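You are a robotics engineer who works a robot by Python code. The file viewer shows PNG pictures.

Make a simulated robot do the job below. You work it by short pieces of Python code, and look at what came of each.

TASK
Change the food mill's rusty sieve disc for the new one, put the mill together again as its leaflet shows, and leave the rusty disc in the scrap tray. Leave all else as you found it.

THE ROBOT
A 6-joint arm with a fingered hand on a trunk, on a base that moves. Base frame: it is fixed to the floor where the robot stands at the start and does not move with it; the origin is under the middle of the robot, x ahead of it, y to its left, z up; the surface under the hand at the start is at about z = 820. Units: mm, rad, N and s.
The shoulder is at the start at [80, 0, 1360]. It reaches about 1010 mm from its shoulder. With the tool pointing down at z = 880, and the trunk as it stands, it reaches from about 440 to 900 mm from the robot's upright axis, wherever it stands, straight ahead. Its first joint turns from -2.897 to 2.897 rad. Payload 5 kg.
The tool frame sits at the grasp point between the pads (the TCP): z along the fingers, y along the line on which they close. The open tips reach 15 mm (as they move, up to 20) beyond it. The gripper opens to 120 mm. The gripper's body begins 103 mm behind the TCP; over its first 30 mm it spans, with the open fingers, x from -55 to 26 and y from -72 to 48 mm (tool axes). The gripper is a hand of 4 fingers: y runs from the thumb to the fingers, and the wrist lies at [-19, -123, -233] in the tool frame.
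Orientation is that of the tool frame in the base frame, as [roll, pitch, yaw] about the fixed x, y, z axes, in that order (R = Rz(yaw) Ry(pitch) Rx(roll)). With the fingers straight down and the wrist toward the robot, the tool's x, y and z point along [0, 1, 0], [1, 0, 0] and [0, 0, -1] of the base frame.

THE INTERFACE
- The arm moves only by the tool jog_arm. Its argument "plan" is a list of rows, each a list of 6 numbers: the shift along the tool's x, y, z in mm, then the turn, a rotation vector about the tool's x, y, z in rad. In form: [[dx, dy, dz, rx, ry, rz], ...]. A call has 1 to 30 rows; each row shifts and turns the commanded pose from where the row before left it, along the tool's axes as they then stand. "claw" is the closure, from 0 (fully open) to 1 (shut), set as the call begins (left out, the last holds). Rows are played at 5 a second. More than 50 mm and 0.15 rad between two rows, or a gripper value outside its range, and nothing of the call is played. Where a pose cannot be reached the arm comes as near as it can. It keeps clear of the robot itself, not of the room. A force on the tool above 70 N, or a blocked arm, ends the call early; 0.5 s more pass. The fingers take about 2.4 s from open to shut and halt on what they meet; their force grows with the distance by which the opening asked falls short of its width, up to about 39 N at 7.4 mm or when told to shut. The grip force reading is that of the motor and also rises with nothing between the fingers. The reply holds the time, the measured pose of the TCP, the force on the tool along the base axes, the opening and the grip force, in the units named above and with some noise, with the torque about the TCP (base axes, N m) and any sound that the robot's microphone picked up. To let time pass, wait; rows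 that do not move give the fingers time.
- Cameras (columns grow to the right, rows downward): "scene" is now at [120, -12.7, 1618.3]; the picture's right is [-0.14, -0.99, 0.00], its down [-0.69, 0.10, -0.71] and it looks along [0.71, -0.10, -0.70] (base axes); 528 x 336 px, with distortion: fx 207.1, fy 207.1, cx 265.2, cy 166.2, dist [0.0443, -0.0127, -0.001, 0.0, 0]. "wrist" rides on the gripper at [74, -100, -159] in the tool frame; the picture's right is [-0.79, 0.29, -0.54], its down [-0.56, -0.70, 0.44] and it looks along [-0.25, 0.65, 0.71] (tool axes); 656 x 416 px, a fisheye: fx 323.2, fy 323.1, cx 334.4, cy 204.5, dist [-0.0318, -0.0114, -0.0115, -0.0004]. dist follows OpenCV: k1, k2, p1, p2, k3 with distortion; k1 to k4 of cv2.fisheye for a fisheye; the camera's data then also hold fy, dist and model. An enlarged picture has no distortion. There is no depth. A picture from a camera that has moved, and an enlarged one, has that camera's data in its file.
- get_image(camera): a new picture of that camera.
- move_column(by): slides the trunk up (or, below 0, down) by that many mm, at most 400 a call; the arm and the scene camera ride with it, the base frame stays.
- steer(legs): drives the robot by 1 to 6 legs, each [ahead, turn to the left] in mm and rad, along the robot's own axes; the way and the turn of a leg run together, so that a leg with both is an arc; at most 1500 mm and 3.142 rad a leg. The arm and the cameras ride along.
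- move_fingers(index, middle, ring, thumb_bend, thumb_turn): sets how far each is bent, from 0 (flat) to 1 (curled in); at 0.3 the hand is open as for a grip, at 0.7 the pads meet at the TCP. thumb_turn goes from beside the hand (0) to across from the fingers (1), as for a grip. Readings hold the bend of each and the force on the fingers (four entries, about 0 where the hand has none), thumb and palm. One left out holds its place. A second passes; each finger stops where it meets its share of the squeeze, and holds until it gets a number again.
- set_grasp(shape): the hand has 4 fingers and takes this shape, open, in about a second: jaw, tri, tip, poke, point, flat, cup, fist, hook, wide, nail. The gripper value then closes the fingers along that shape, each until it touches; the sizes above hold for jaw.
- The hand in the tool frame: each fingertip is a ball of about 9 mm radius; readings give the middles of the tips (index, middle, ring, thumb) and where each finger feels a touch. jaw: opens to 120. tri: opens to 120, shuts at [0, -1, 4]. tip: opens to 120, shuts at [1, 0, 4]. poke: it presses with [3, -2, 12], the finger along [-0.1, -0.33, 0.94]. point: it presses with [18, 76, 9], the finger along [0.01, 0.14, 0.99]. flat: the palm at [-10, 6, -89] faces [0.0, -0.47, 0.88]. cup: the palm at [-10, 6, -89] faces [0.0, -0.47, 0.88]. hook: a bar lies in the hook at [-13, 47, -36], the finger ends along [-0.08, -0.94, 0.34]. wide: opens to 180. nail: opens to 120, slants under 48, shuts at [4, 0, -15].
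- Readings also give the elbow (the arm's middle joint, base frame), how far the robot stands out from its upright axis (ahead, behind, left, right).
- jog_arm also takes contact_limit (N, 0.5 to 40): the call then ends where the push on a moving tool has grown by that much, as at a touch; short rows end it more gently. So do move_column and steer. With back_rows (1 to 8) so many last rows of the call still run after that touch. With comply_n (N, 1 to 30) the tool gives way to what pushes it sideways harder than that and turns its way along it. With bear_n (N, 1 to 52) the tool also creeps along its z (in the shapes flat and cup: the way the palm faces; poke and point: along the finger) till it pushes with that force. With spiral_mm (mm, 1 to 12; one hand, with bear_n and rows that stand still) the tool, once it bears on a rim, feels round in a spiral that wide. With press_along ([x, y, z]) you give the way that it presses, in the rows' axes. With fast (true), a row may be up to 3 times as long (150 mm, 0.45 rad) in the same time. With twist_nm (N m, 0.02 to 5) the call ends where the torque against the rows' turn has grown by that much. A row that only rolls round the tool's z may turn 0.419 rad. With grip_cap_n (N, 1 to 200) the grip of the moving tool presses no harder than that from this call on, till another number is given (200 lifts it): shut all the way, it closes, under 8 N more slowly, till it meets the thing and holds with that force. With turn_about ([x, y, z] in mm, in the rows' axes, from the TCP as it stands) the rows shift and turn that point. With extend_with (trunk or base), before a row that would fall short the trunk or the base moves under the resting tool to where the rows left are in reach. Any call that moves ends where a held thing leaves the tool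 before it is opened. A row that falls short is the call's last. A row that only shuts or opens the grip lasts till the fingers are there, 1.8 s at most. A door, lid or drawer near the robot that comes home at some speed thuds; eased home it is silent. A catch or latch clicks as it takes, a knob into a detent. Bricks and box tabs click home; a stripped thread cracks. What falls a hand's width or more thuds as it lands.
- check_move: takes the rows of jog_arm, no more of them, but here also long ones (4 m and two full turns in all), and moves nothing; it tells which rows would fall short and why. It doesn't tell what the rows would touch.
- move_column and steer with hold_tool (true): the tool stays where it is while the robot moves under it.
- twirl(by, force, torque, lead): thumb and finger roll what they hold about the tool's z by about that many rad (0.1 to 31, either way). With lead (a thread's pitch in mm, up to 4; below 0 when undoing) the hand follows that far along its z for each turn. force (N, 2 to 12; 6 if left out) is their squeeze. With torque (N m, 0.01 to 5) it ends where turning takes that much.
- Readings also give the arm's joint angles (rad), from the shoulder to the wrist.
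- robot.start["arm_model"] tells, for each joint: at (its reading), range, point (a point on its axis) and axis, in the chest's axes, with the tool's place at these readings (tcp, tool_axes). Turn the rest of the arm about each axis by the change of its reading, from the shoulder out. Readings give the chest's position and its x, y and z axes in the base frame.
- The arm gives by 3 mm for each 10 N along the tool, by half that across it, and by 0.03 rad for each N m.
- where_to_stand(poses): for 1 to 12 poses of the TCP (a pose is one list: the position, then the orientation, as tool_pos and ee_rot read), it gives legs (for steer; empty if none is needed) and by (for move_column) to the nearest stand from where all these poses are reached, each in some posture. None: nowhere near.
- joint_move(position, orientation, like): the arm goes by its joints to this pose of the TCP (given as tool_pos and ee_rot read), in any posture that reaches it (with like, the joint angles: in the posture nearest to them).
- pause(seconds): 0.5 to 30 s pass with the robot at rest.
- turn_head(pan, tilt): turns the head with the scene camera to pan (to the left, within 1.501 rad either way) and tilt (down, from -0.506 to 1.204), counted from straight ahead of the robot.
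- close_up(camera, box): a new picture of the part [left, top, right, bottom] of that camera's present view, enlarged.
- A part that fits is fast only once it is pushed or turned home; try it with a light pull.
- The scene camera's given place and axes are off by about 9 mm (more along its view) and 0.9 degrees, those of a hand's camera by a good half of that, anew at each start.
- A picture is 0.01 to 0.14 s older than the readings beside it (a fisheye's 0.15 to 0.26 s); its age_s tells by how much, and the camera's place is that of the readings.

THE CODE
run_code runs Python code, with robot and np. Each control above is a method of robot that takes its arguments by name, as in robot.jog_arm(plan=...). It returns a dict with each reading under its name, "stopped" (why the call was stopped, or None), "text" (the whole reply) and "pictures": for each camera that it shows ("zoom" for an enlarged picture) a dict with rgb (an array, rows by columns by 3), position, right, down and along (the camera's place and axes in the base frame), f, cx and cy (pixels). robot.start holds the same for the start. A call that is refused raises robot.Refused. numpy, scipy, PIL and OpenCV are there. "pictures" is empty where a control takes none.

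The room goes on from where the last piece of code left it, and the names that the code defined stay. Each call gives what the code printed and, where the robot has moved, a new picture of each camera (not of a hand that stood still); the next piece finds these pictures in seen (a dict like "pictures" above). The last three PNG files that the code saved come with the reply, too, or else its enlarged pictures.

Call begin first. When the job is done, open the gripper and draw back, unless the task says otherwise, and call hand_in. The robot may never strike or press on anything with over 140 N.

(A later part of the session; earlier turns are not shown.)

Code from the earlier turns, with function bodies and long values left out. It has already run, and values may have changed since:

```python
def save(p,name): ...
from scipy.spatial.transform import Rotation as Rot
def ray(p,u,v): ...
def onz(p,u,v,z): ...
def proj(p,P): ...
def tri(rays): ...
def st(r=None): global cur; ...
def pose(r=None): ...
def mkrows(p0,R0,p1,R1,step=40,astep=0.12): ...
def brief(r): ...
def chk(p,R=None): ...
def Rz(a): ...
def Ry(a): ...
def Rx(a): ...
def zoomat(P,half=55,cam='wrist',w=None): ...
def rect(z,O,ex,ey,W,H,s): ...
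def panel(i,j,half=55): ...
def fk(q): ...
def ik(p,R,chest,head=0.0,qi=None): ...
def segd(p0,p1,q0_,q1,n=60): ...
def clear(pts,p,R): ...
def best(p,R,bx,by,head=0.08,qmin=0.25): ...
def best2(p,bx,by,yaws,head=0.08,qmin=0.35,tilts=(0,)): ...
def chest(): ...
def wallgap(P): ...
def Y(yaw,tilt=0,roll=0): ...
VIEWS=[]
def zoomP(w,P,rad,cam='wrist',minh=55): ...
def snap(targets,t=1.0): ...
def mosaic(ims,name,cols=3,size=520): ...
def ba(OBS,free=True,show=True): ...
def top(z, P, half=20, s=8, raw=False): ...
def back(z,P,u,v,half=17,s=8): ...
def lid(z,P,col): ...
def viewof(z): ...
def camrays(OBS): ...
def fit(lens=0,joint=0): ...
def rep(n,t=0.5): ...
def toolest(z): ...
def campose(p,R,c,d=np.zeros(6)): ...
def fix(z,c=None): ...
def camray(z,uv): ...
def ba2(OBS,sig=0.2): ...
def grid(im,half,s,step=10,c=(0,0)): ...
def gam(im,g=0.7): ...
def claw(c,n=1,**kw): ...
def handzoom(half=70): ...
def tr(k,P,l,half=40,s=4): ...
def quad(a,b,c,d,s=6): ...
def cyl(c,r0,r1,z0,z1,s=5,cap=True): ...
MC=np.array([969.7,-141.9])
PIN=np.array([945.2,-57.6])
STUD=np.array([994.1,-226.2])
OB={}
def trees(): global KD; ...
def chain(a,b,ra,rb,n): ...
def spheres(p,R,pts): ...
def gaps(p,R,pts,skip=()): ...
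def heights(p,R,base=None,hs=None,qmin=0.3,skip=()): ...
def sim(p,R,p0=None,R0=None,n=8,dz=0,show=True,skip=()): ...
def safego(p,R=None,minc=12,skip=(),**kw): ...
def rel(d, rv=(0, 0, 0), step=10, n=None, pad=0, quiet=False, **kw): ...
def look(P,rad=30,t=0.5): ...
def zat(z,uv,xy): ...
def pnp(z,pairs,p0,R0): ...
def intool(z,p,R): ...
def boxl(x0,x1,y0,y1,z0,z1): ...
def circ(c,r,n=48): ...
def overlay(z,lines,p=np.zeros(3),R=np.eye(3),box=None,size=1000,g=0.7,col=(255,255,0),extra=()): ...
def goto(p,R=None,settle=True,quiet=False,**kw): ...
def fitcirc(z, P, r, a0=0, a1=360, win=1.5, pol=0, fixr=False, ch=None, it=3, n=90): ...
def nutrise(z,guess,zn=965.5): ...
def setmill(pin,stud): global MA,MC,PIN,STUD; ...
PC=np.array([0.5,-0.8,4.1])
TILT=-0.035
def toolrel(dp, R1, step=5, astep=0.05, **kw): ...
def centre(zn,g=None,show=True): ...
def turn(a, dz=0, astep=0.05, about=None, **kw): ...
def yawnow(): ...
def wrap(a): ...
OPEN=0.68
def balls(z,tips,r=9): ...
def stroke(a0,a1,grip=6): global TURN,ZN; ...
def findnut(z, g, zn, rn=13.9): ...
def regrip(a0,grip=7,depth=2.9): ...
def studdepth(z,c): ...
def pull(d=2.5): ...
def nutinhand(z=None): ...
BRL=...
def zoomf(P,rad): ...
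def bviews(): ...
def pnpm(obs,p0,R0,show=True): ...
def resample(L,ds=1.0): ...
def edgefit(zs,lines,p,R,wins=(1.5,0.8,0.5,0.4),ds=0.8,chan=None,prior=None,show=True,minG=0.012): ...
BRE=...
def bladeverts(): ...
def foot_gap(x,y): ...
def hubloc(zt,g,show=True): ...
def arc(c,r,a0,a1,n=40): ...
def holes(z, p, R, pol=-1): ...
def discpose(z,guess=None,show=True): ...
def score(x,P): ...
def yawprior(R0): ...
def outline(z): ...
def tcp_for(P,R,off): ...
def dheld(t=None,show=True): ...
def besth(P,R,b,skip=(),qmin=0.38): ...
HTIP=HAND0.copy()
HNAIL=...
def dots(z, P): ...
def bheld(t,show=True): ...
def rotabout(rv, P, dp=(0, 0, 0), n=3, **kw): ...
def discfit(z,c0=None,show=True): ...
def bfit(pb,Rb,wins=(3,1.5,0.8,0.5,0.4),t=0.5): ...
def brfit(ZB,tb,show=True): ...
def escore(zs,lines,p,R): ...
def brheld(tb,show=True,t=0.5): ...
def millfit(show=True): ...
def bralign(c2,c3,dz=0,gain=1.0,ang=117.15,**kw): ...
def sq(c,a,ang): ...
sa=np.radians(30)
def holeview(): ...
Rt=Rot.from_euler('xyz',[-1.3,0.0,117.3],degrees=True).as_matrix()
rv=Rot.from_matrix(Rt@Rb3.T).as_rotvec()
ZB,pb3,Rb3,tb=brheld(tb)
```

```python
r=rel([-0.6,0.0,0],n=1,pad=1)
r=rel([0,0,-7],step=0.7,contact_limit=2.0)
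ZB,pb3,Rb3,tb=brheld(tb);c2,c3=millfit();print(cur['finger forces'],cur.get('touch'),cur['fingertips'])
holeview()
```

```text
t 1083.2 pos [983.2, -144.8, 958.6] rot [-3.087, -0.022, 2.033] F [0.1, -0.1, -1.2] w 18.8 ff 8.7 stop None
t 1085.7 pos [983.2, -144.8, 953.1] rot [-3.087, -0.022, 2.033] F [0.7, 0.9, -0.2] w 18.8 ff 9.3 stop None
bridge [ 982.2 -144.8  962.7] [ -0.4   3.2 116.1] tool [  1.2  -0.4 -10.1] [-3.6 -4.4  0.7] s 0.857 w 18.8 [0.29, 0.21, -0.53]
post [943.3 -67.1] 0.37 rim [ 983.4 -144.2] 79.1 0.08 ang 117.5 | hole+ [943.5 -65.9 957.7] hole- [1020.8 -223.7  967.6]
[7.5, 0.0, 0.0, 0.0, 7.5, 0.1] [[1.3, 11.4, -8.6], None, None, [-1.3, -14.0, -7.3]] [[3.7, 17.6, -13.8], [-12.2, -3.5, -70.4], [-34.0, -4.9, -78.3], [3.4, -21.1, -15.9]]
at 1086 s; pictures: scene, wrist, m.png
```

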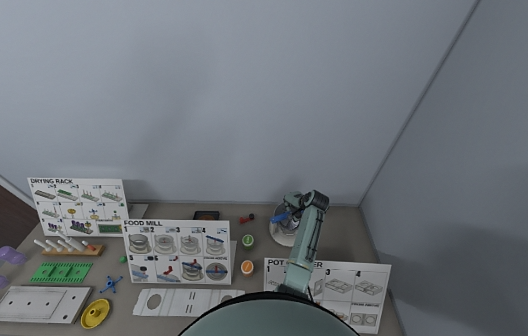

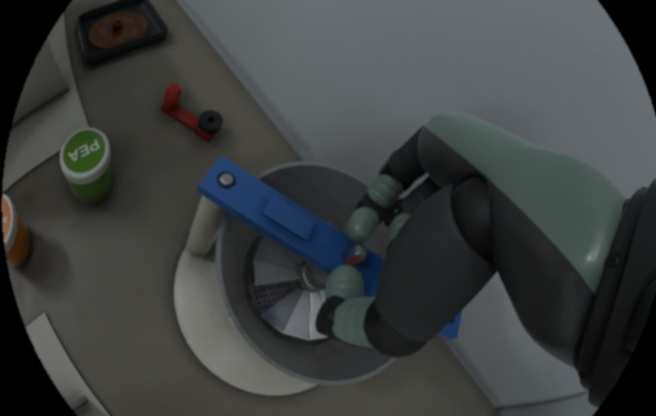

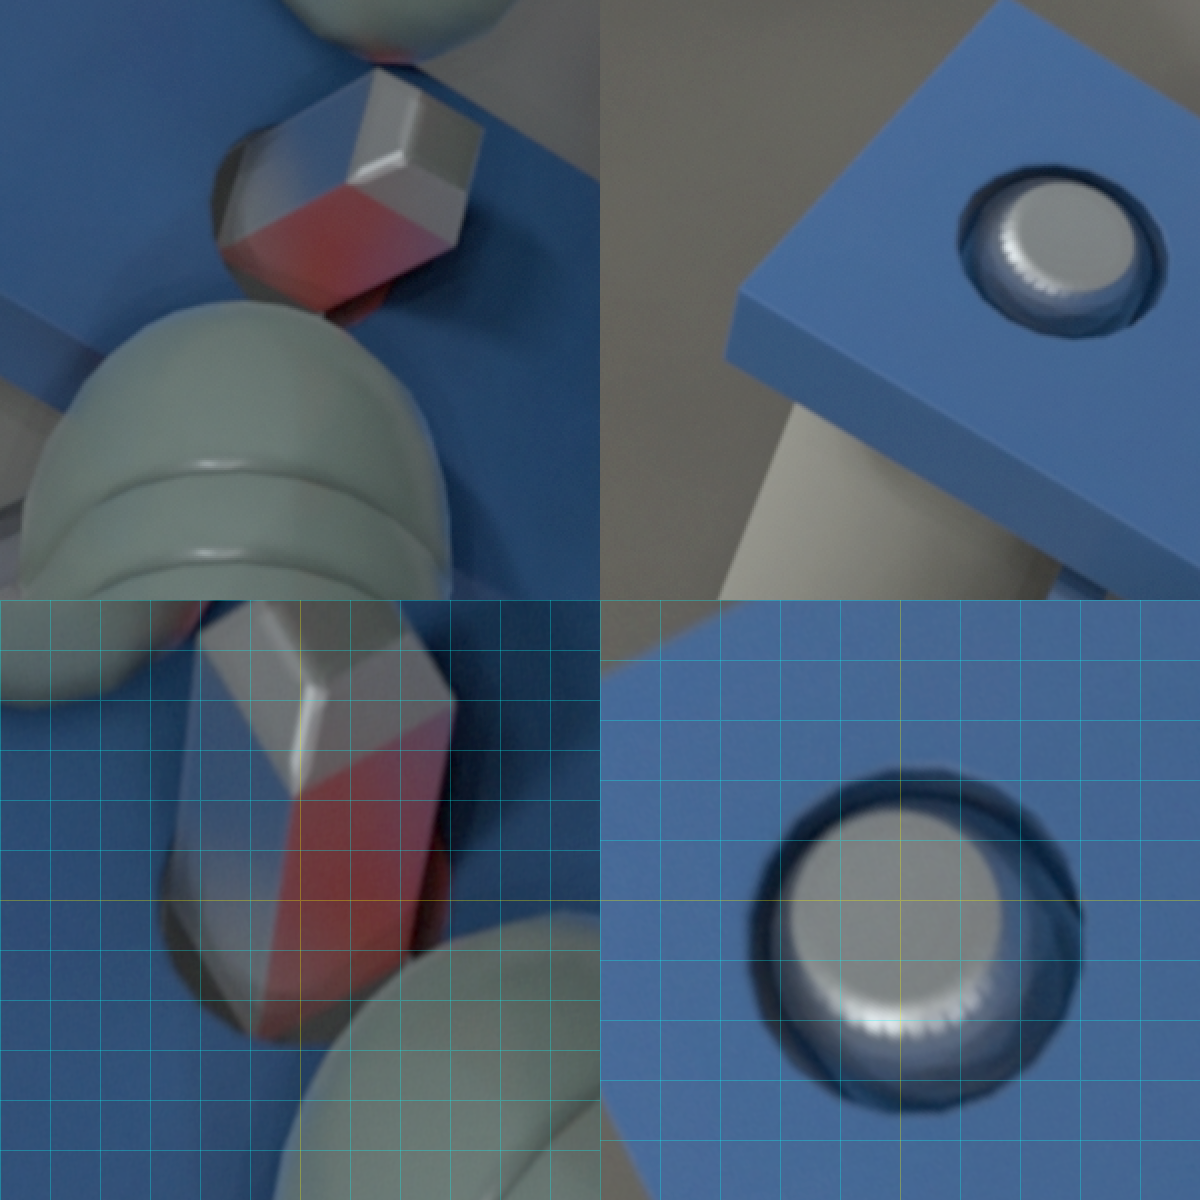

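```python
r=rel([0.2,0.0,-10],step=0.8,contact_limit=2.5)
ZB,pb3,Rb3,tb=brheld(tb);print(cur['finger forces'],cur.get('touch'),cur['fingertips'])
mosaic([overlay(a,BRL,pb3,Rb3) for a in ZB],'m.png',cols=3,size=600)
```

```text
t 1089.8 pos [982.7, -144.8, 942.4] rot [-3.087, -0.022, 2.033] F [-0.6, 0.0, 0.5] w 18.9 ff 8.6 stop stopped in row 13: the force on the tool changed by as much as was asked; the commanded pose now lies on the row's line, as far along as the tool got
bridge [ 981.9 -144.5  952.4] [ -1.2   0.4 116.4] tool [  1.2  -0.6 -10.3] [-4.2 -1.7  0.2] s 0.807 w 18.9 [-0.19, -0.25, 0.41]
[7.7, 0.1, 0.0, 0.0, 8.2, 0.1] [[2.4, 12.4, -10.0], None, None, [-0.7, -14.8, -8.4]] [[3.7, 17.6, -13.8], [-12.2, -3.5, -70.4], [-34.0, -4.9, -78.3], [3.4, -21.1, -15.9]]
at 1090 s; pictures: scene, wrist, m.png
```

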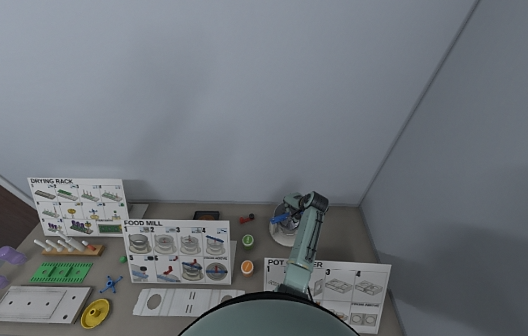

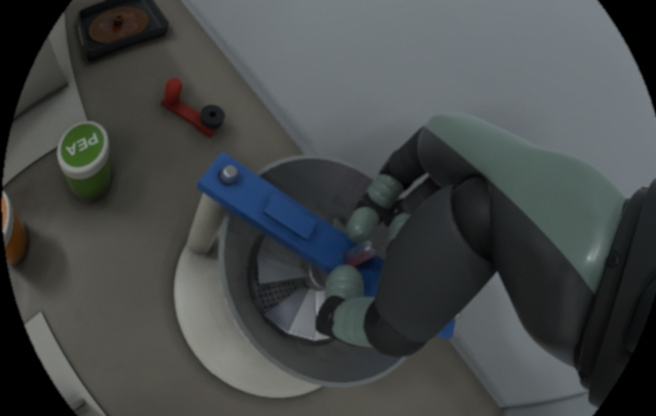

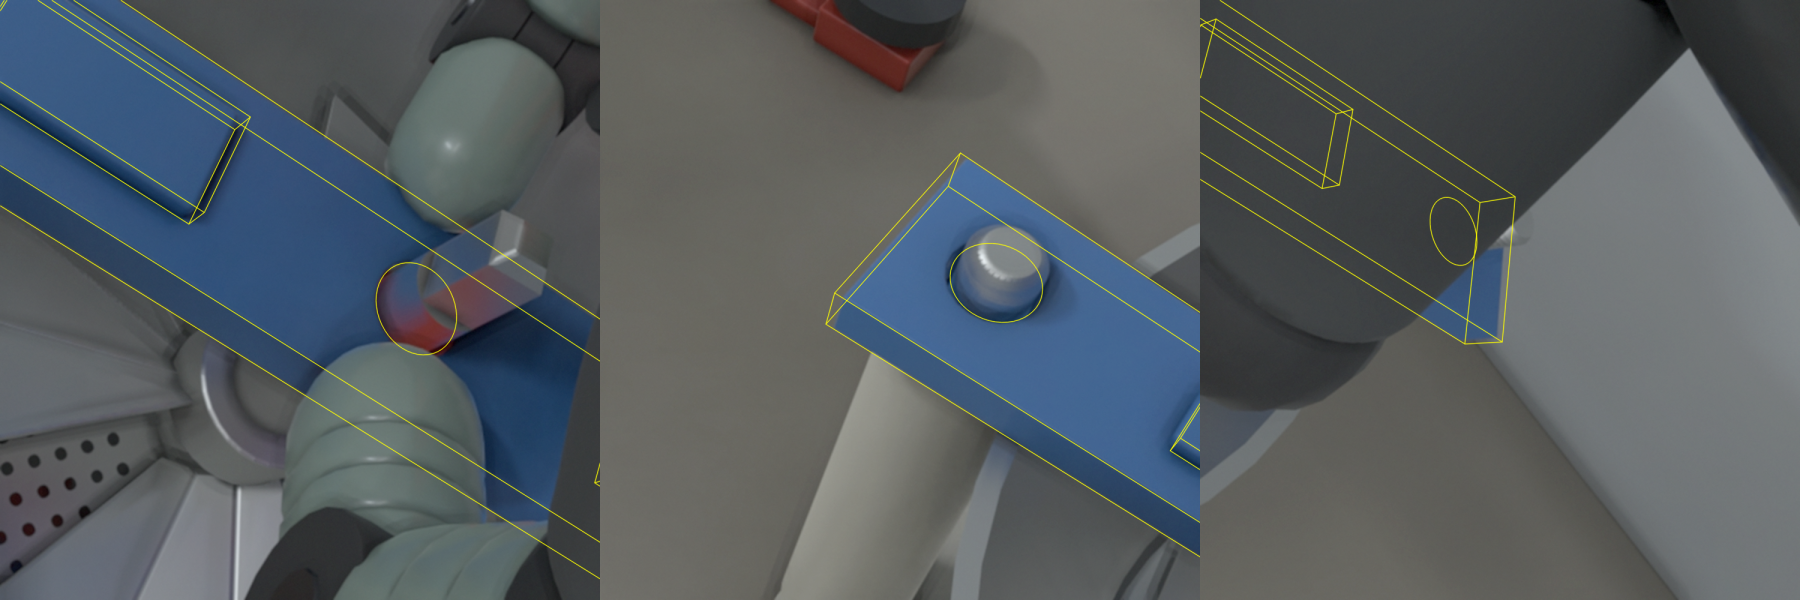

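```python
r=claw(0.68,4);brief(r)
r=rel([0,0,30],step=5,contact_limit=4)
r=rel([0,0,45],step=10)
OB['bridge']=None;setmill([943.0,-66.3],[1023.0,-222.9])
safego([STUD[0]-2,STUD[1],1015],Y(0.2,TILT),step=15)
z=look(np.r_[STUD,958],22);z2=zoomf(np.r_[MC,960],25);z3=zoomf(np.r_[PIN,955],22);z4=zoomf(np.r_[MC,940],110)
mosaic([gam(a['rgb']) for a in (z,z2,z3,z4)],'m.png',cols=2,size=600)
```

```text
t 1092.3 pos [981.3, -144.8, 942.1] rot [-3.087, -0.022, 2.035] F [-0.6, 0.0, -0.1] w 38.1 ff 0.0 stop None
t 1094.0 pos [982.3, -144.9, 973.2] rot [-3.088, -0.02, 2.038] F [-0.1, 0.1, 0.0] w 38.1 ff 0.1 stop None
t 1095.3 pos [982.5, -144.9, 1018.5] rot [-3.088, -0.02, 2.035] F [1.1, 0.0, -0.6] w 38.1 ff 0.0 stop None
mill [ 983.  -144.6] 0.472
t 1097.3 pos [1021.2, -223.6, 1014.3] rot [3.11, -0.009, 1.774] F [-0.1, -0.5, 0.6] w 38.1 ff 0.1 stop None
at 1098 s; pictures: scene, wrist, m.png
```

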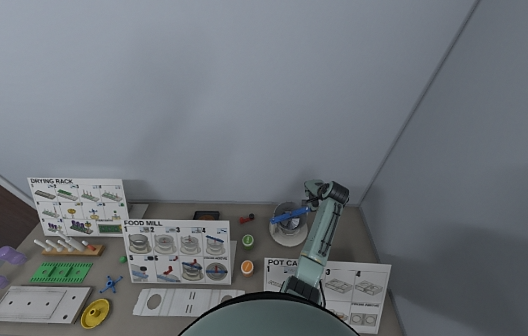

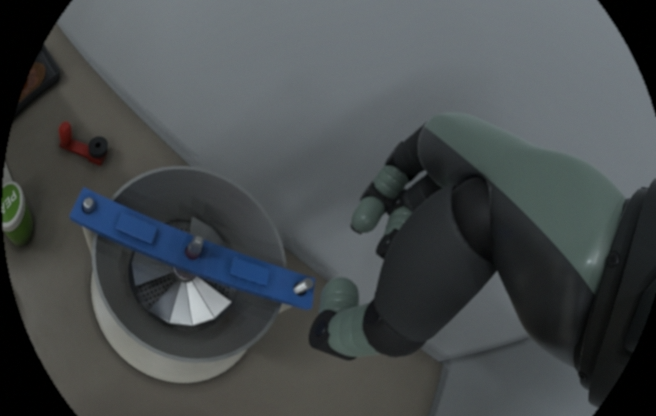

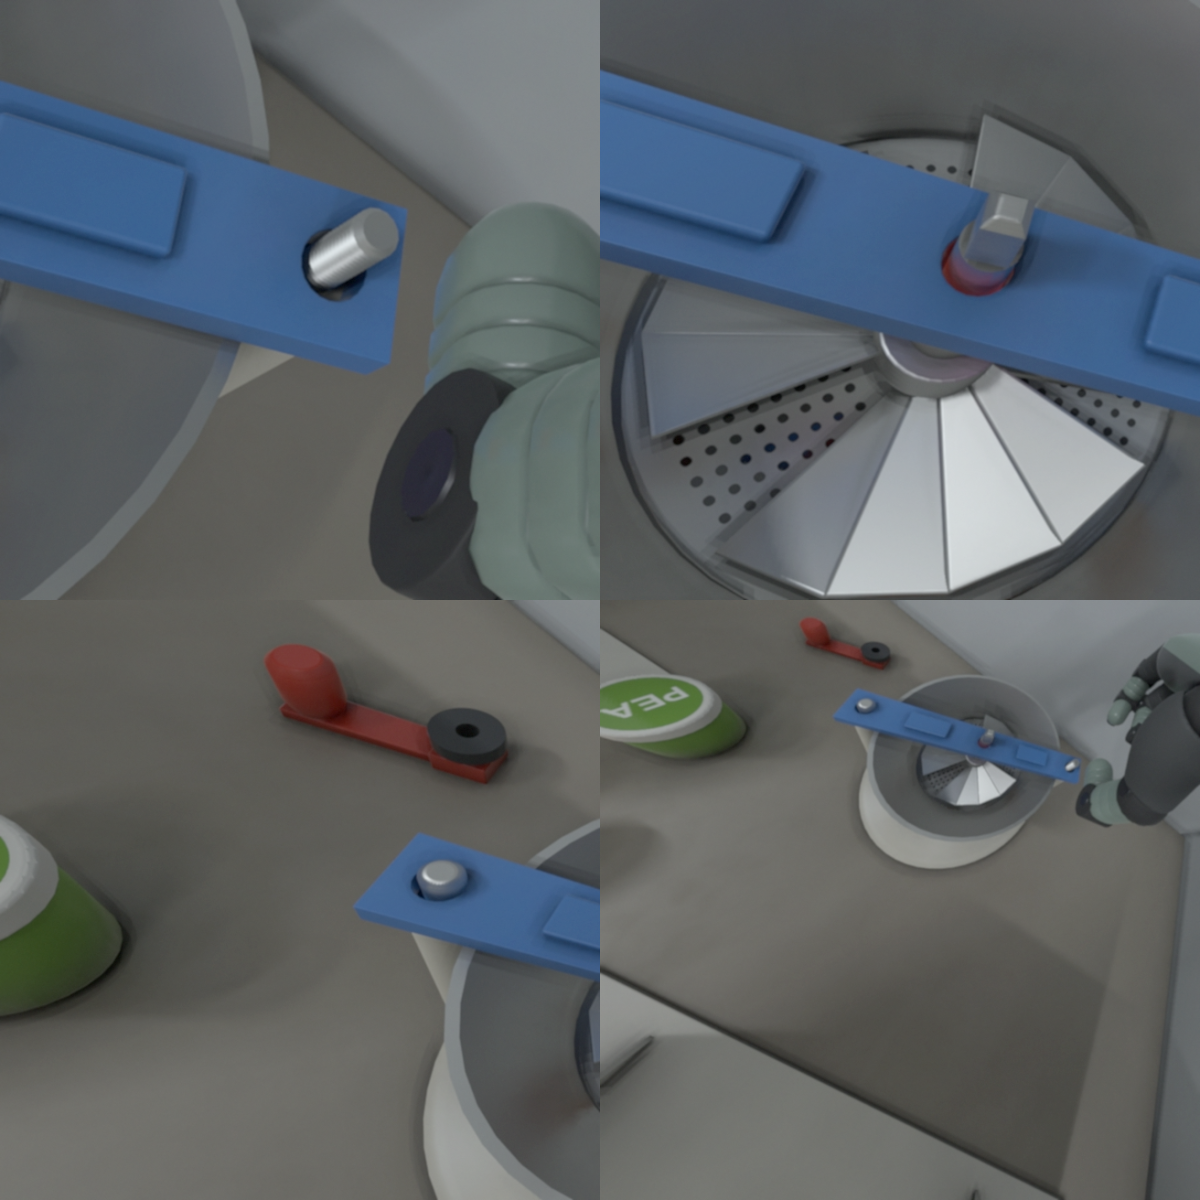

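```python
ZST=[z,z2,z3]
cs,rs,e=fitcirc(z,np.r_[STUD,968],3.4,0,360,2.0);print('stud top',cs,rs,e)
pb4,Rb4=edgefit([z,z2,z3],BRE,pb3,Rb3,wins=(3,1.5,0.8,0.5,0.4));print(pb4+Rb4@[88,0,0],pb4+Rb4@[-88,0,0])
mosaic([grid(gam(top(z,np.r_[STUD,968],10,30)),10,30,2),overlay(z,BRL,pb4,Rb4)],'m.png',cols=2,size=600)
HAND=HTIP
for yaw in (0.2,0.5,0.8):
    for zz in (950,880,844):
        print(yaw,zz,heights([1020,51,zz],Y(yaw,TILT),skip=('crank',),hs=[1558,1545]))
HAND=HNAIL
for yaw in (0.5,):
    for zz in (830,814):
        print(yaw,zz,heights([1020,51,zz],Y(yaw,-0.04),skip=('crank',),hs=[1558,1545]))
print(cur['chest position'],cur['robot x, y, heading'])
```

```text
stud top [1022.064 -222.882  968.   ] 3.0207403801129344 0.08874604730006763
edge pos [ 981.8 -144.5  953. ] rpy [ -1.2  -0.1 116.4] n 579 med 0.037
[942.745 -65.629 953.139] [1020.873 -223.338  952.912]
0.2 950 [(1558, 1.43, {'hand': (29, 'fm'), 'wrist': (89, 'fm'), 'fore': (50, 'pc'), 'up': (138, 'pc')}), (1545, 1.46, {'hand': (29, 'fm'), 'wrist': (89, 'fm'), 'fore': (43, 'pc'), 'up': (132, 'pc')})]
0.2 880 [(1558, 1.19, {'hand': (20, 'fm'), 'wrist': (66, 'fm'), 'fore': (19, 'pc'), 'up': (133, 'pc')}), (1545, 1.24, {'hand': (20, 'fm'), 'wrist': (66, 'fm'), 'fore': (12, 'pc'), 'up': (129, 'pc')})]
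0.2 844 [(1558, 1.04, {'hand': (35, 'wall'), 'wrist': (51, 'bridge'), 'fore': (6, 'pc'), 'up': (126, 'pc')}), (1545, 1.1, {'hand': (35, 'wall'), 'wrist': (51, 'bridge'), 'fore': (-1, 'pc'), 'up': (123, 'pc')})]
0.5 950 [(1558, 1.37, {'hand': (27, 'wall'), 'wrist': (115, 'fm'), 'fore': (50, 'pc'), 'up': (128, 'pc')}), (1545, 1.41, {'hand': (27, 'wall'), 'wrist': (115, 'fm'), 'fore': (42, 'pc'), 'up': (122, 'pc')})]
0.5 880 [(1558, 1.13, {'hand': (27, 'wall'), 'wrist': (69, 'bridge'), 'fore': (20, 'pc'), 'up': (123, 'pc')}), (1545, 1.18, {'hand': (27, 'wall'), 'wrist': (69, 'bridge'), 'fore': (12, 'pc'), 'up': (118, 'pc')})]
0.5 844 [(1558, 0.97, {'hand': (27, 'wall'), 'wrist': (37, 'bridge'), 'fore': (9, 'pc'), 'up': (117, 'pc')}), (1545, 1.03, {'hand': (27, 'wall'), 'wrist': (37, 'bridge'), 'fore': (0, 'pc'), 'up': (112, 'pc')})]
0.8 950 [(1558, 1.27, {'hand': (24, 'wall'), 'wrist': (102, 'wall'), 'fore': (57, 'pc'), 'up': (114, 'pc')}), (1545, 1.31, {'hand': (24, 'wall'), 'wrist': (102, 'wall'), 'fore': (48, 'pc'), 'up': (106, 'pc')})]
0.8 880 [(1558, 1.01, {'hand': (24, 'wall'), 'wrist': (65, 'mill'), 'fore': (35, 'pc'), 'up': (109, 'pc')}), (1545, 1.06, {'hand': (24, 'wall'), 'wrist': (65, 'mill'), 'fore': (25, 'pc'), 'up': (102, 'pc')})]
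0.8 844 [(1558, 0.82, {'hand': (24, 'wall'), 'wrist': (33, 'bridge'), 'fore': (30, 'pc'), 'up': (106, 'pc')}), (1545, 0.89, {'hand': (24, 'wall'), 'wrist': (33, 'bridge'), 'fore': (18, 'pc'), 'up': (97, 'pc')})]
0.5 830 [(1558, 0.9, {'hand': (24, 'bridge'), 'wrist': (25, 'bridge'), 'fore': (5, 'pc'), 'up': (114, 'pc')}), (1545, 0.97, {'hand': (24, 'bridge'), 'wrist': (25, 'bridge'), 'fore': (-5, 'pc'), 'up': (109, 'pc')})]
0.5 814 [(1558, 0.8, {'hand': (13, 'bridge'), 'wrist': (13, 'bridge'), 'fore': (4, 'pc'), 'up': (110, 'pc')}), (1545, 0.88, {'hand': (13, 'bridge'), 'wrist': (13, 'bridge'), 'fore': (-7, 'pc'), 'up': (105, 'pc')})]
[337.0, -88.7, 1556.4] [333.4, -90.6, 0.105]
at 1098 s; pictures: m.png
```

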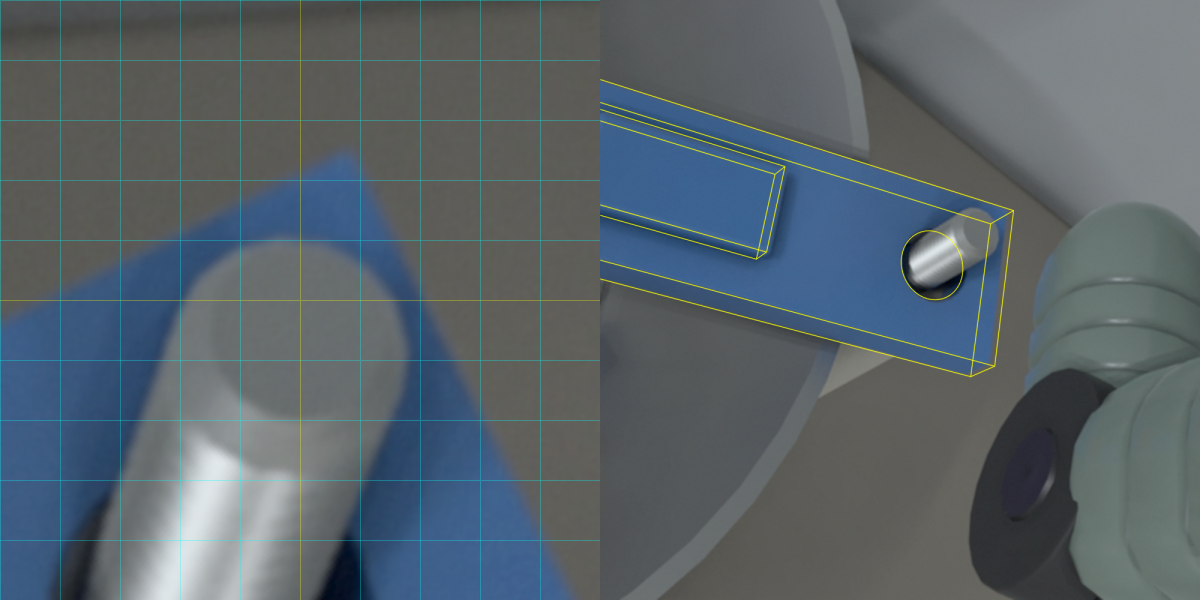

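```python
setmill([942.9,-66.0],[1022.1,-222.9])
def ev(b):
    out=[]
    global HAND
    HAND=HTIP
    out.append(besth([1020,51,844],Y(0.6,TILT),b,skip=('crank',)))
    out.append(besth([1022,-223,967],Y(0.9,TILT),b,skip=('mill','bridge','shaft')))
    out.append(besth([1022,-223,967],Y(-0.5,TILT),b,skip=('mill','bridge','shaft')))
    HAND=HNAIL
    out.append(besth([1020,51,814],Y(0.5,-0.04),b,skip=('crank',)))
    out.append(besth([982,-145,955],Y(-1.1,-0.04),b,skip=('mill','bridge','shaft')))
    return out
for dx in (0,-20,-35,-50,-65):
    b=(336+dx*np.cos(0.105),-89+dx*np.sin(0.105),0.105);print(dx,ev(b))
for roll in (-0.15,-0.08,0,0.08,0.15):
  for tilt in (-0.04,):
    print(roll,tilt,heights([1020,51,814],Y(0.5,tilt,roll),base=(301,-92,0.105),skip=('crank',),hs=[1558]))
```

```text
mill [ 982.5 -144.4] 0.467
0 [(16, 1559, 0.92, (26, 'wall')), (97, 1559, 0.95, (41, 'wall')), (57, 1559, 1.45, (53, 'wall')), (5, 1559, 0.79, (13, 'bridge')), (50, 1559, 1.42, (95, 'wall'))]
-20 [(24, 1559, 0.8, (26, 'wall')), (108, 1559, 0.84, (41, 'wall')), (61, 1559, 1.38, (53, 'wall')), (13, 1559, 0.64, (13, 'bridge')), (55, 1559, 1.34, (95, 'wall'))]
-35 [(33, 1559, 0.69, (26, 'wall')), (112, 1559, 0.73, (41, 'wall')), (65, 1559, 1.32, (53, 'wall')), (13, 1559, 0.47, (13, 'bridge')), (59, 1559, 1.28, (95, 'wall'))]
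-50 [(34, 1559, 0.53, (26, 'wall')), (112, 1559, 0.59, (41, 'wall')), (69, 1559, 1.26, (53, 'wall')), (13, 1547, 0.41, (13, 'bridge')), (63, 1559, 1.21, (95, 'wall'))]
-65 [(34, 1550, 0.41, (26, 'wall')), (112, 1556, 0.41, (41, 'wall')), (73, 1559, 1.19, (53, 'wall')), (13, 1530, 0.41, (13, 'bridge')), (68, 1559, 1.14, (95, 'wall'))]
-0.15 -0.04 [(1558, 0.63, {'hand': (32, 'wall'), 'wrist': (34, 'bridge'), 'fore': (15, 'pc'), 'up': (127, 'pc')})]
-0.08 -0.04 [(1558, 0.58, {'hand': (24, 'bridge'), 'wrist': (24, 'bridge'), 'fore': (19, 'pc'), 'up': (126, 'pc')})]
0 -0.04 [(1558, 0.48, {'hand': (13, 'bridge'), 'wrist': (13, 'bridge'), 'fore': (29, 'pc'), 'up': (127, 'pc')})]
0.08 -0.04 []
0.15 -0.04 []
at 1098 s; pictures: none, as the robot has not moved
```

```python
r=st(robot.steer(legs=[[-38,0]],hold_tool=True));brief(r);print(r['chest position'],r['robot x, y, heading'])
r=rel([0,0,20],step=10,quiet=True)
r=st(robot.set_grasp(shape='tip'));HAND=HTIP;r=claw(OPEN,3,grip_cap_n=7);print(OPEN,r['width'],r['fingertips'])
RNUT=Y(0.6,TILT)
safego([1010,-100,1040],Y(0.6,TILT),step=25)
safego([1020,51,1000],RNUT,step=25)
safego([1020,51,885],RNUT,step=20,skip=('crank',))
z,c,pp,r_,e=centre(844.3,g=[1020,51])
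save(z,'a.png')
```

```text
t 1099.4 pos [1021.8, -222.0, 1012.7] rot [3.112, -0.01, 1.774] F [0.0, 0.0, 0.1] w 38.1 ff 0.1 stop None
[298.9, -92.4, 1554.4] [300.3, -90.2, 0.104]
0.68 40.3 [[1.1, 27.8, 5.2], [-11.1, -4.9, -55.5], [-33.5, -8.0, -64.6], [-0.3, -29.5, 2.7]]
t 1106.1 pos [1009.4, -99.2, 1039.5] rot [3.111, 0.002, 2.169] F [0.0, 0.3, 0.0] w 40.7 ff 0.0 stop None
t 1108.5 pos [1021.6, 51.0, 998.5] rot [3.102, -0.001, 2.168] F [0.3, 0.8, 0.1] w 40.7 ff 0.1 stop None
t 1110.7 pos [1018.4, 50.9, 886.8] rot [3.108, 0.0, 2.176] F [-0.4, -0.1, 0.4] w 40.7 ff 0.0 stop None
nut [1030.6   46.8  844.3] r 12.16 e 0.24 pinch [1018.3   51.1  881.7] F [0.14, 0.26, -0.29]
at 1111 s; pictures: scene, wrist, a.png
```

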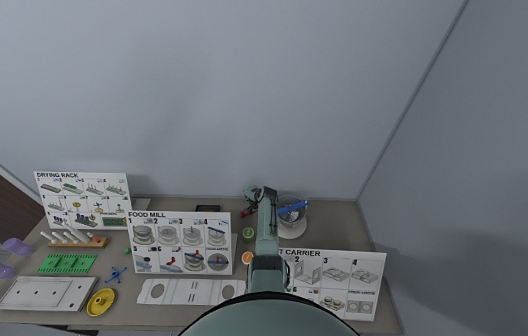

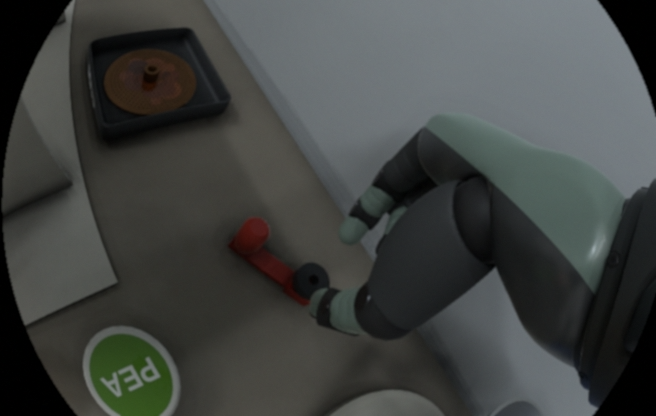

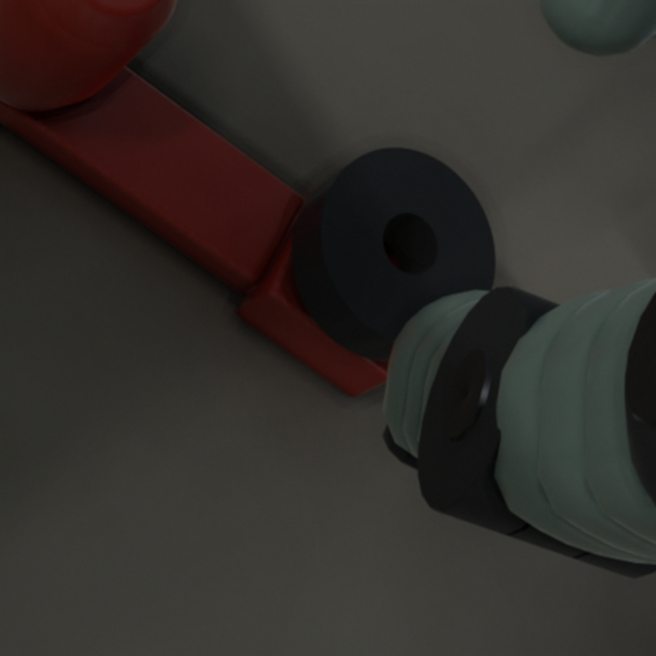

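```python
g=onz(fix(z),410,243,844.3) if True else None
print(g)
c,r_,e=findnut(z,g,844.3);print(c,r_,e)
ch,rh,eh=fitcirc(z,c,4.15,0,360,1.2,pol=1);print(ch,rh,eh)
zo=ZST[2];g2=onz(fix(zo),(1067-600)*656/600,(730-600)*656/600,844.3);print('earlier view',g2)
zc=zoomf([1010,75,830],50)
mosaic([grid(gam(top(zc,[1020,65,832.3],60,5)),60,5,10)],'m.png',cols=1,size=900)
```

```text
[1022.315   51.781  844.3  ]
[1030.411   46.823  844.3  ] 12.800432161781508 0.2776581476208566
[1030.517   46.38   844.3  ] 4.692339763113679 0.2705483809220377
earlier view [1022.054   50.917  844.3  ]
at 1111 s; pictures: m.png
```

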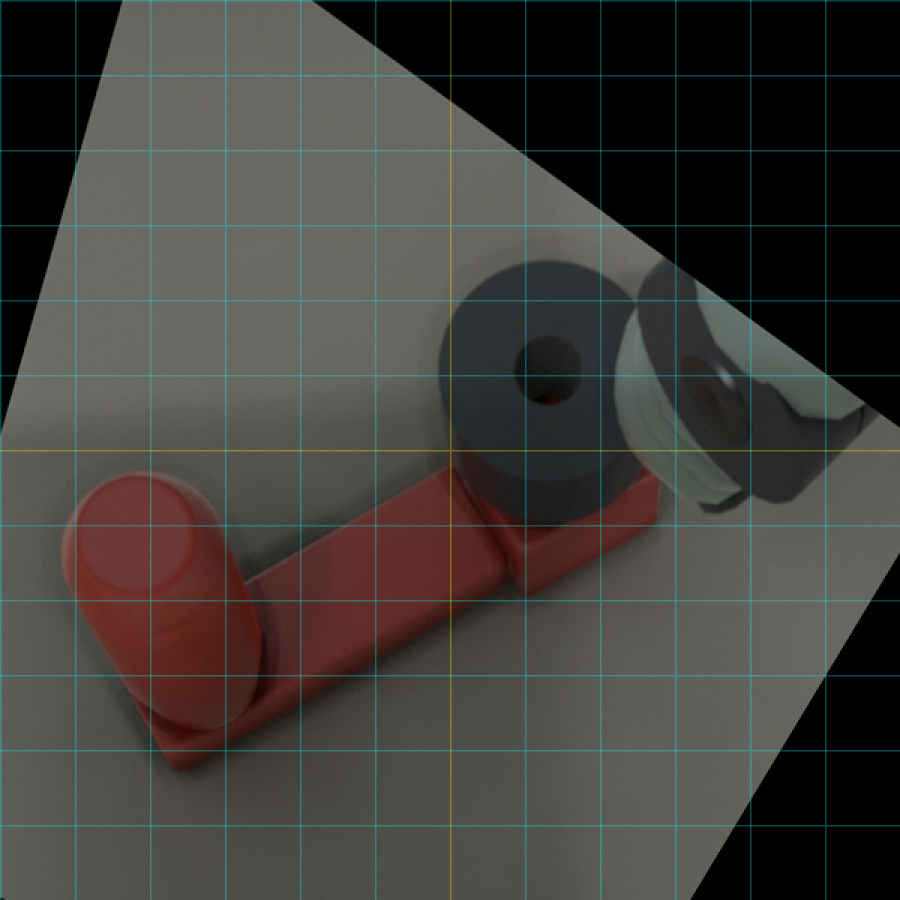

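```python
def findnut2(z,g,zn):
    o=fix(z)['position'];a=np.degrees(np.arctan2(g[1]-o[1],g[0]-o[0]))
    c2,r2,e2=fitcirc(z,[g[0],g[1],zn],13.9,a-60,a+85,2.5,pol=1,it=4)
    ch,rh,eh=fitcirc(z,c2,4.2,0,360,1.5,pol=1)
    c3,r3,e3=fitcirc(z,c2,13.9,a-60,a+85,1,pol=1,fixr=True)
    print('nut',c3.round(1),'r',round(r2,2),'e',round(e2,2),'hole',ch.round(1),round(rh,2),round(eh,2))
    return c3,r2,e3
c,r_,e=findnut2(z,[1022.3,51.8],844.3)
p,R=toolest(z);pp=p+R@PC
r=rel([c[0]-pp[0],c[1]-pp[1],0],step=3,quiet=True)
r=rel([0,0,-28],step=6,contact_limit=3)
z=look([c[0],c[1],840],26);c,r_,e=findnut2(z,c,844.3);p,R=toolest(z);pp=p+R@PC;print('pinch',pp.round(1))
```

```text
nut [1022.3   51.7  844.3] r 13.88 e 0.03 hole [1022.3   51.8  844.3] 4.33 0.04
t 1113.4 pos [1022.3, 51.1, 856.2] rot [3.11, -0.001, 2.176] F [-0.1, 0.4, -0.4] w 40.7 ff 0.1 stop None
nut [1021.2   51.4  844.3] r 13.83 e 0.02 hole [1021.3   51.4  844.3] 4.32 0.04
pinch [1021.4   51.2  853. ]
at 1114 s; pictures: scene, wrist, 1469_zoom.png
```

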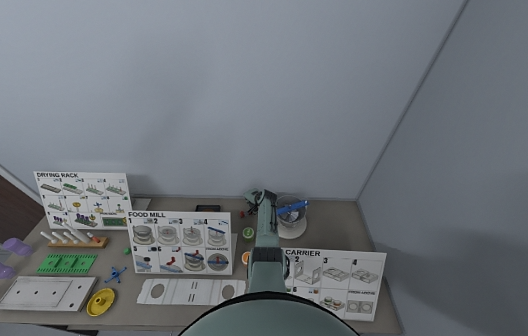

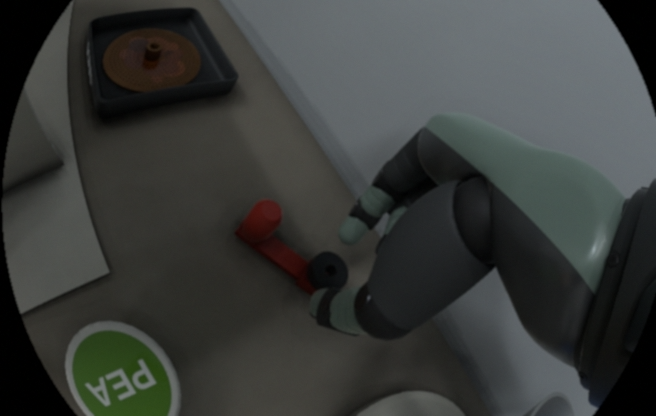

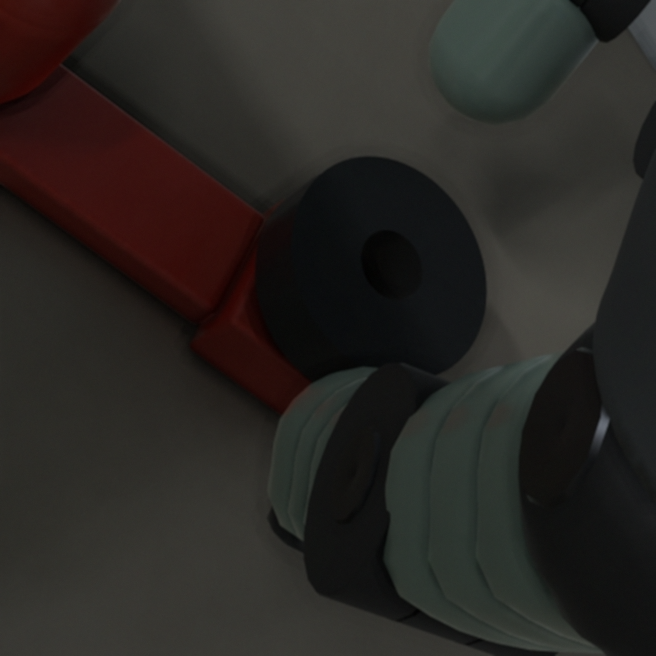

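```python
r=rel([-0.1,0.1,-12.7],step=3,contact_limit=3)
z=look([c[0],c[1],840],26);c,r_,e=findnut2(z,c,844.3);p,R=toolest(z);pp=p+R@PC;print('pinch',pp.round(1))
if np.linalg.norm(c[:2]-pp[:2])>0.5: rel(np.r_[(c-pp)[:2]*0.9,0],n=1,pad=1)
r=claw(1.0,7,grip_cap_n=7);brief(r);print(r['finger forces'],r.get('touch'),r['fingertips'])
r=rel([0,0,10],step=3)
z,tn,th=nutinhand();print(cur['finger forces'],cur.get('touch'),cur['fingertips'])
```

```text
t 1115.2 pos [1023.3, 51.1, 845.0] rot [3.108, -0.001, 2.176] F [0.4, -0.4, -0.1] w 40.7 ff 0.2 stop None
nut [1021.3   51.   844.3] r 13.82 e 0.02 hole [1021.4   51.   844.3] 4.33 0.04
pinch [1021.9   50.8  841.1]
t 1116.2 pos [1023.0, 51.1, 845.1] rot [3.108, 0.0, 2.176] F [0.4, 0.2, -0.3] w 40.7 ff 0.0 stop None
t 1118.8 pos [1023.1, 51.1, 845.1] rot [3.108, 0.0, 2.176] F [-0.1, -0.1, 0.1] w 24.2 ff 7.1 stop None
[5.8, 0.0, 0.0, 0.0, 5.9, 0.0] [[2.2, 12.9, 4.9], None, None, [-0.3, -14.8, 3.4]] [[0.9, 19.9, 5.2], [-10.9, -3.1, -69.1], [-33.0, -5.6, -77.0], [-0.5, -23.3, 2.3]]
t 1119.9 pos [1023.8, 51.2, 855.1] rot [3.108, 0.0, 2.176] F [0.5, -0.6, -0.3] w 24.2 ff 6.6 stop None
nut in tool [ 1.48 -2.13 -0.04] r 13.71 0.07 hole [ 1.46 -2.   -0.04] 4.31 0.03
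[5.9, 0.1, 0.0, 0.0, 5.9, 0.0] [[2.8, 12.4, 5.1], None, None, [-0.6, -15.4, 3.4]] [[0.9, 19.9, 5.2], [-10.5, -1.8, -69.0], [-33.0, -5.1, -78.3], [-0.5, -23.3, 2.3]]
at 1120 s; pictures: scene, wrist, 1474_zoom.png, 1480_zoom.png
```

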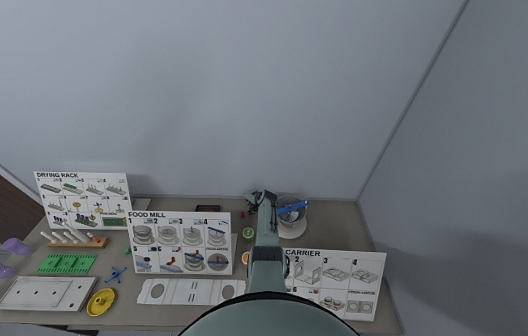

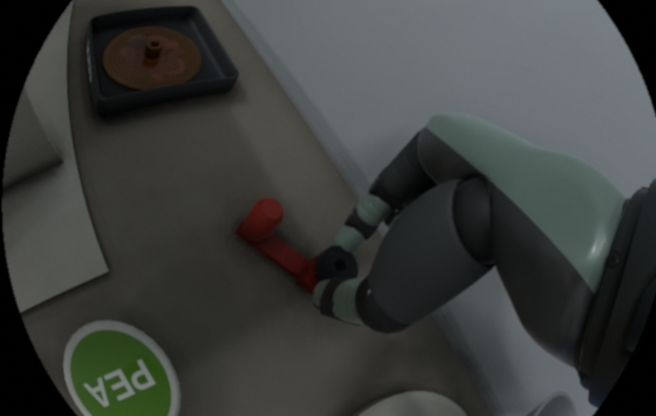

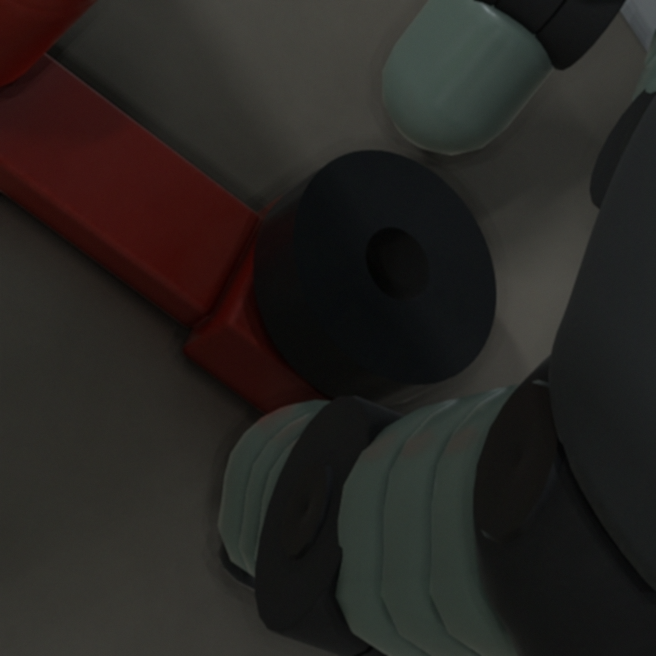

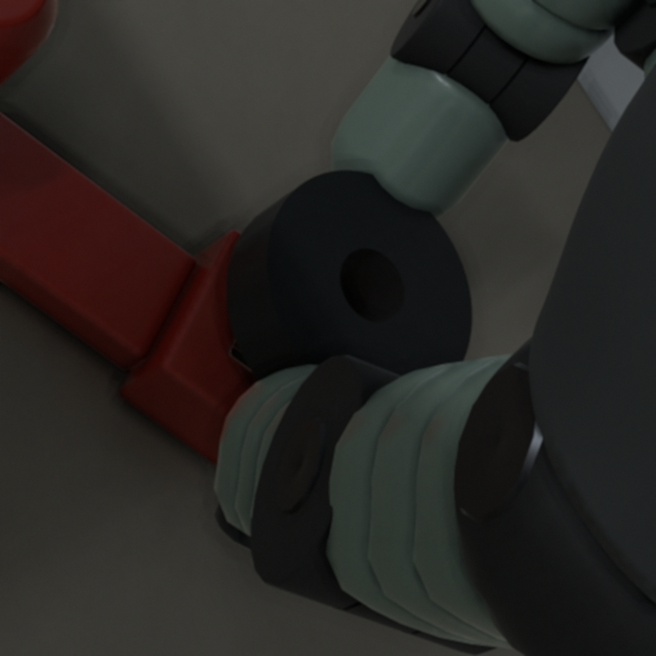

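```python
def nutfit(z,c,show=True):
    # nut pose from its top circle, hole and the near part of its bottom circle
    o=fix(z)['position'];a=np.degrees(np.arctan2(c[1]-o[1],c[0]-o[0]))
    def A(r,zz,a0,a1):
        t=np.radians(np.linspace(a0,a1,40));return np.stack([r*np.cos(t),r*np.sin(t),np.full(40,zz)],1)
    L=[A(13.85,0,a-100,a+130),A(4.32,0,0,360),A(13.85,-12,a+100,a+175)]
    pr=lambda p,R:np.array([20*(R[1,0]-R[0,1])])
    p,R=edgefit([z],L,np.array(c,float),np.eye(3),wins=(1.5,0.8,0.5,0.4),ds=0.4,prior=pr,show=False,minG=0.004)
    tt=intool(z,p,R)
    if show: print('nut',p.round(1),'axis',R[:,2].round(3),'tool',tt[0].round(2))
    return p,R,tt,L
zref=VIEWS[-2]['z']
pa,Ra,tt,La=nutfit(zref,[1021.3,51,844.3])
p,R=toolest(z);pn,Rn,tn,L=nutfit(z,p+R@[1.2,-1.6,0.7])
mosaic([overlay(zref,La,pa,Ra,box=[200,100,550,450],g=0.5),overlay(z,L,pn,Rn,box=[180,120,530,470],g=0.5)],'m.png',cols=2,size=700)
```

```text
nut [1021.4   51.   844.3] axis [-0.002 -0.001  1.   ] tool [ 0.95 -0.98  0.93]
nut [1022.9   50.7  852.2] axis [-0.011  0.016  1.   ] tool [ 0.56 -0.63  1.98]
at 1120 s; pictures: m.png
```

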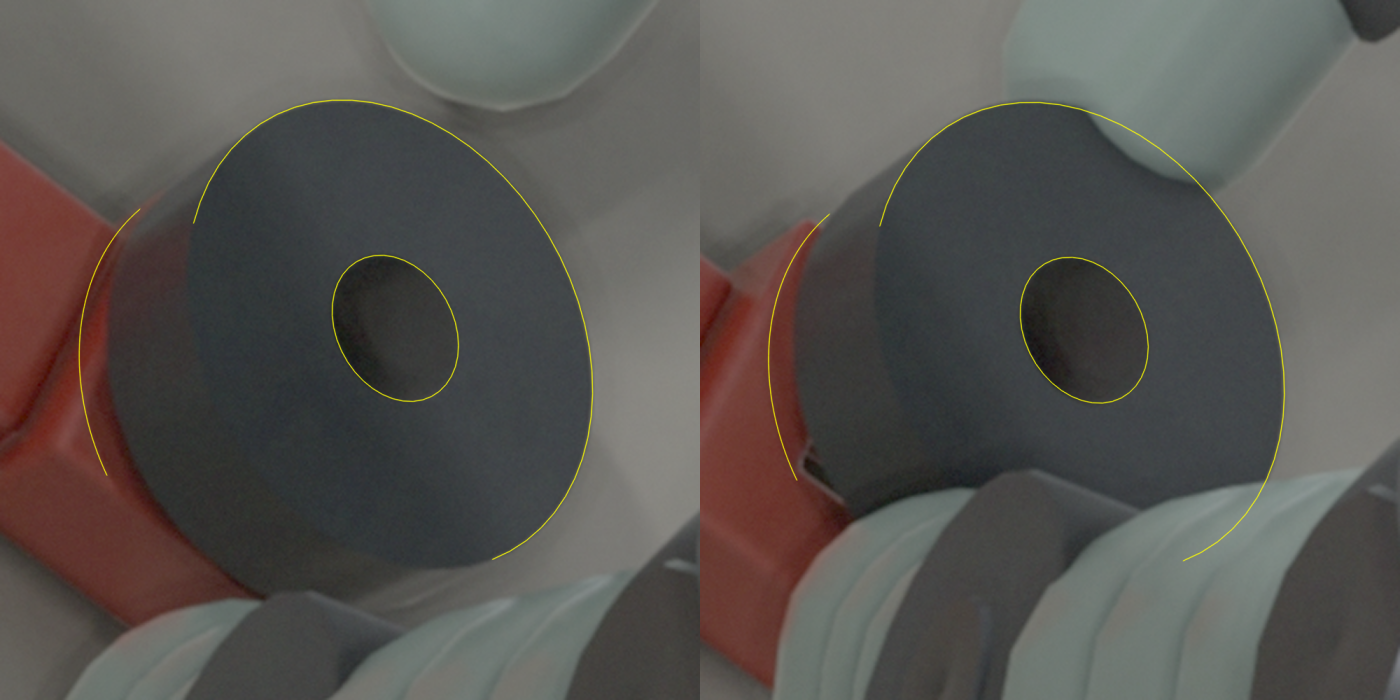

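```python
p,R=pose()
safego([p[0],p[1],900],R,step=10,skip=('crank',))
safego([p[0]-5,p[1],1030],R,step=20)
RS0=Y(0.85,TILT)
safego([1015,-150,1030],Y(0.75,TILT),step=20)
P=tcp_for(np.r_[STUD,1005],RS0,tn[0]);safego(P,RS0,step=12,skip=('mill','bridge'))
def nheld(tn,t=0.5):
    p,R=pose();z=look(p+R@tn[0]+[0,0,-8],28,t);p,R=toolest(z);pn,Rn,tn,L=nutfit(z,p+R@tn[0]);return z,pn,Rn,tn,L
z,pn,Rn,tn,L=nheld(tn)
zs=zoomf(np.r_[STUD,964],16);cs,rs,e=fitcirc(zs,np.r_[STUD,968],3.0,0,360,2.0);print('stud top',cs.round(1),rs,e)
mosaic([overlay(z,L,pn,Rn,g=0.5),overlay(zs,[circ(cs,rs)])],'m.png',cols=2,size=700)
```

```text
t 1122.4 pos [1021.6, 51.4, 900.4] rot [3.108, 0.0, 2.176] F [-0.4, -0.5, 1.0] w 24.2 ff 6.9 stop None
t 1124.8 pos [1019.5, 51.9, 1029.0] rot [3.108, 0.0, 2.176] F [-0.4, -0.1, -0.7] w 24.2 ff 7.1 stop None
t 1127.8 pos [1015.9, -149.8, 1031.1] rot [3.105, 0.0, 2.323] F [0.8, 0.0, 0.3] w 23.8 ff 6.9 stop None
t 1130.1 pos [1022.3, -223.6, 1007.4] rot [3.107, 0.001, 2.418] F [0.0, -0.5, -0.4] w 23.8 ff 6.5 stop None
nut [1020.5 -224.1 1005.4] axis [-0.004  0.008  1.   ] tool [ 0.85 -1.03  1.2 ]
stud top [1021.6 -223.4  968. ] 2.9867337970496433 0.07957347891589173
at 1131 s; pictures: scene, wrist, m.png
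```

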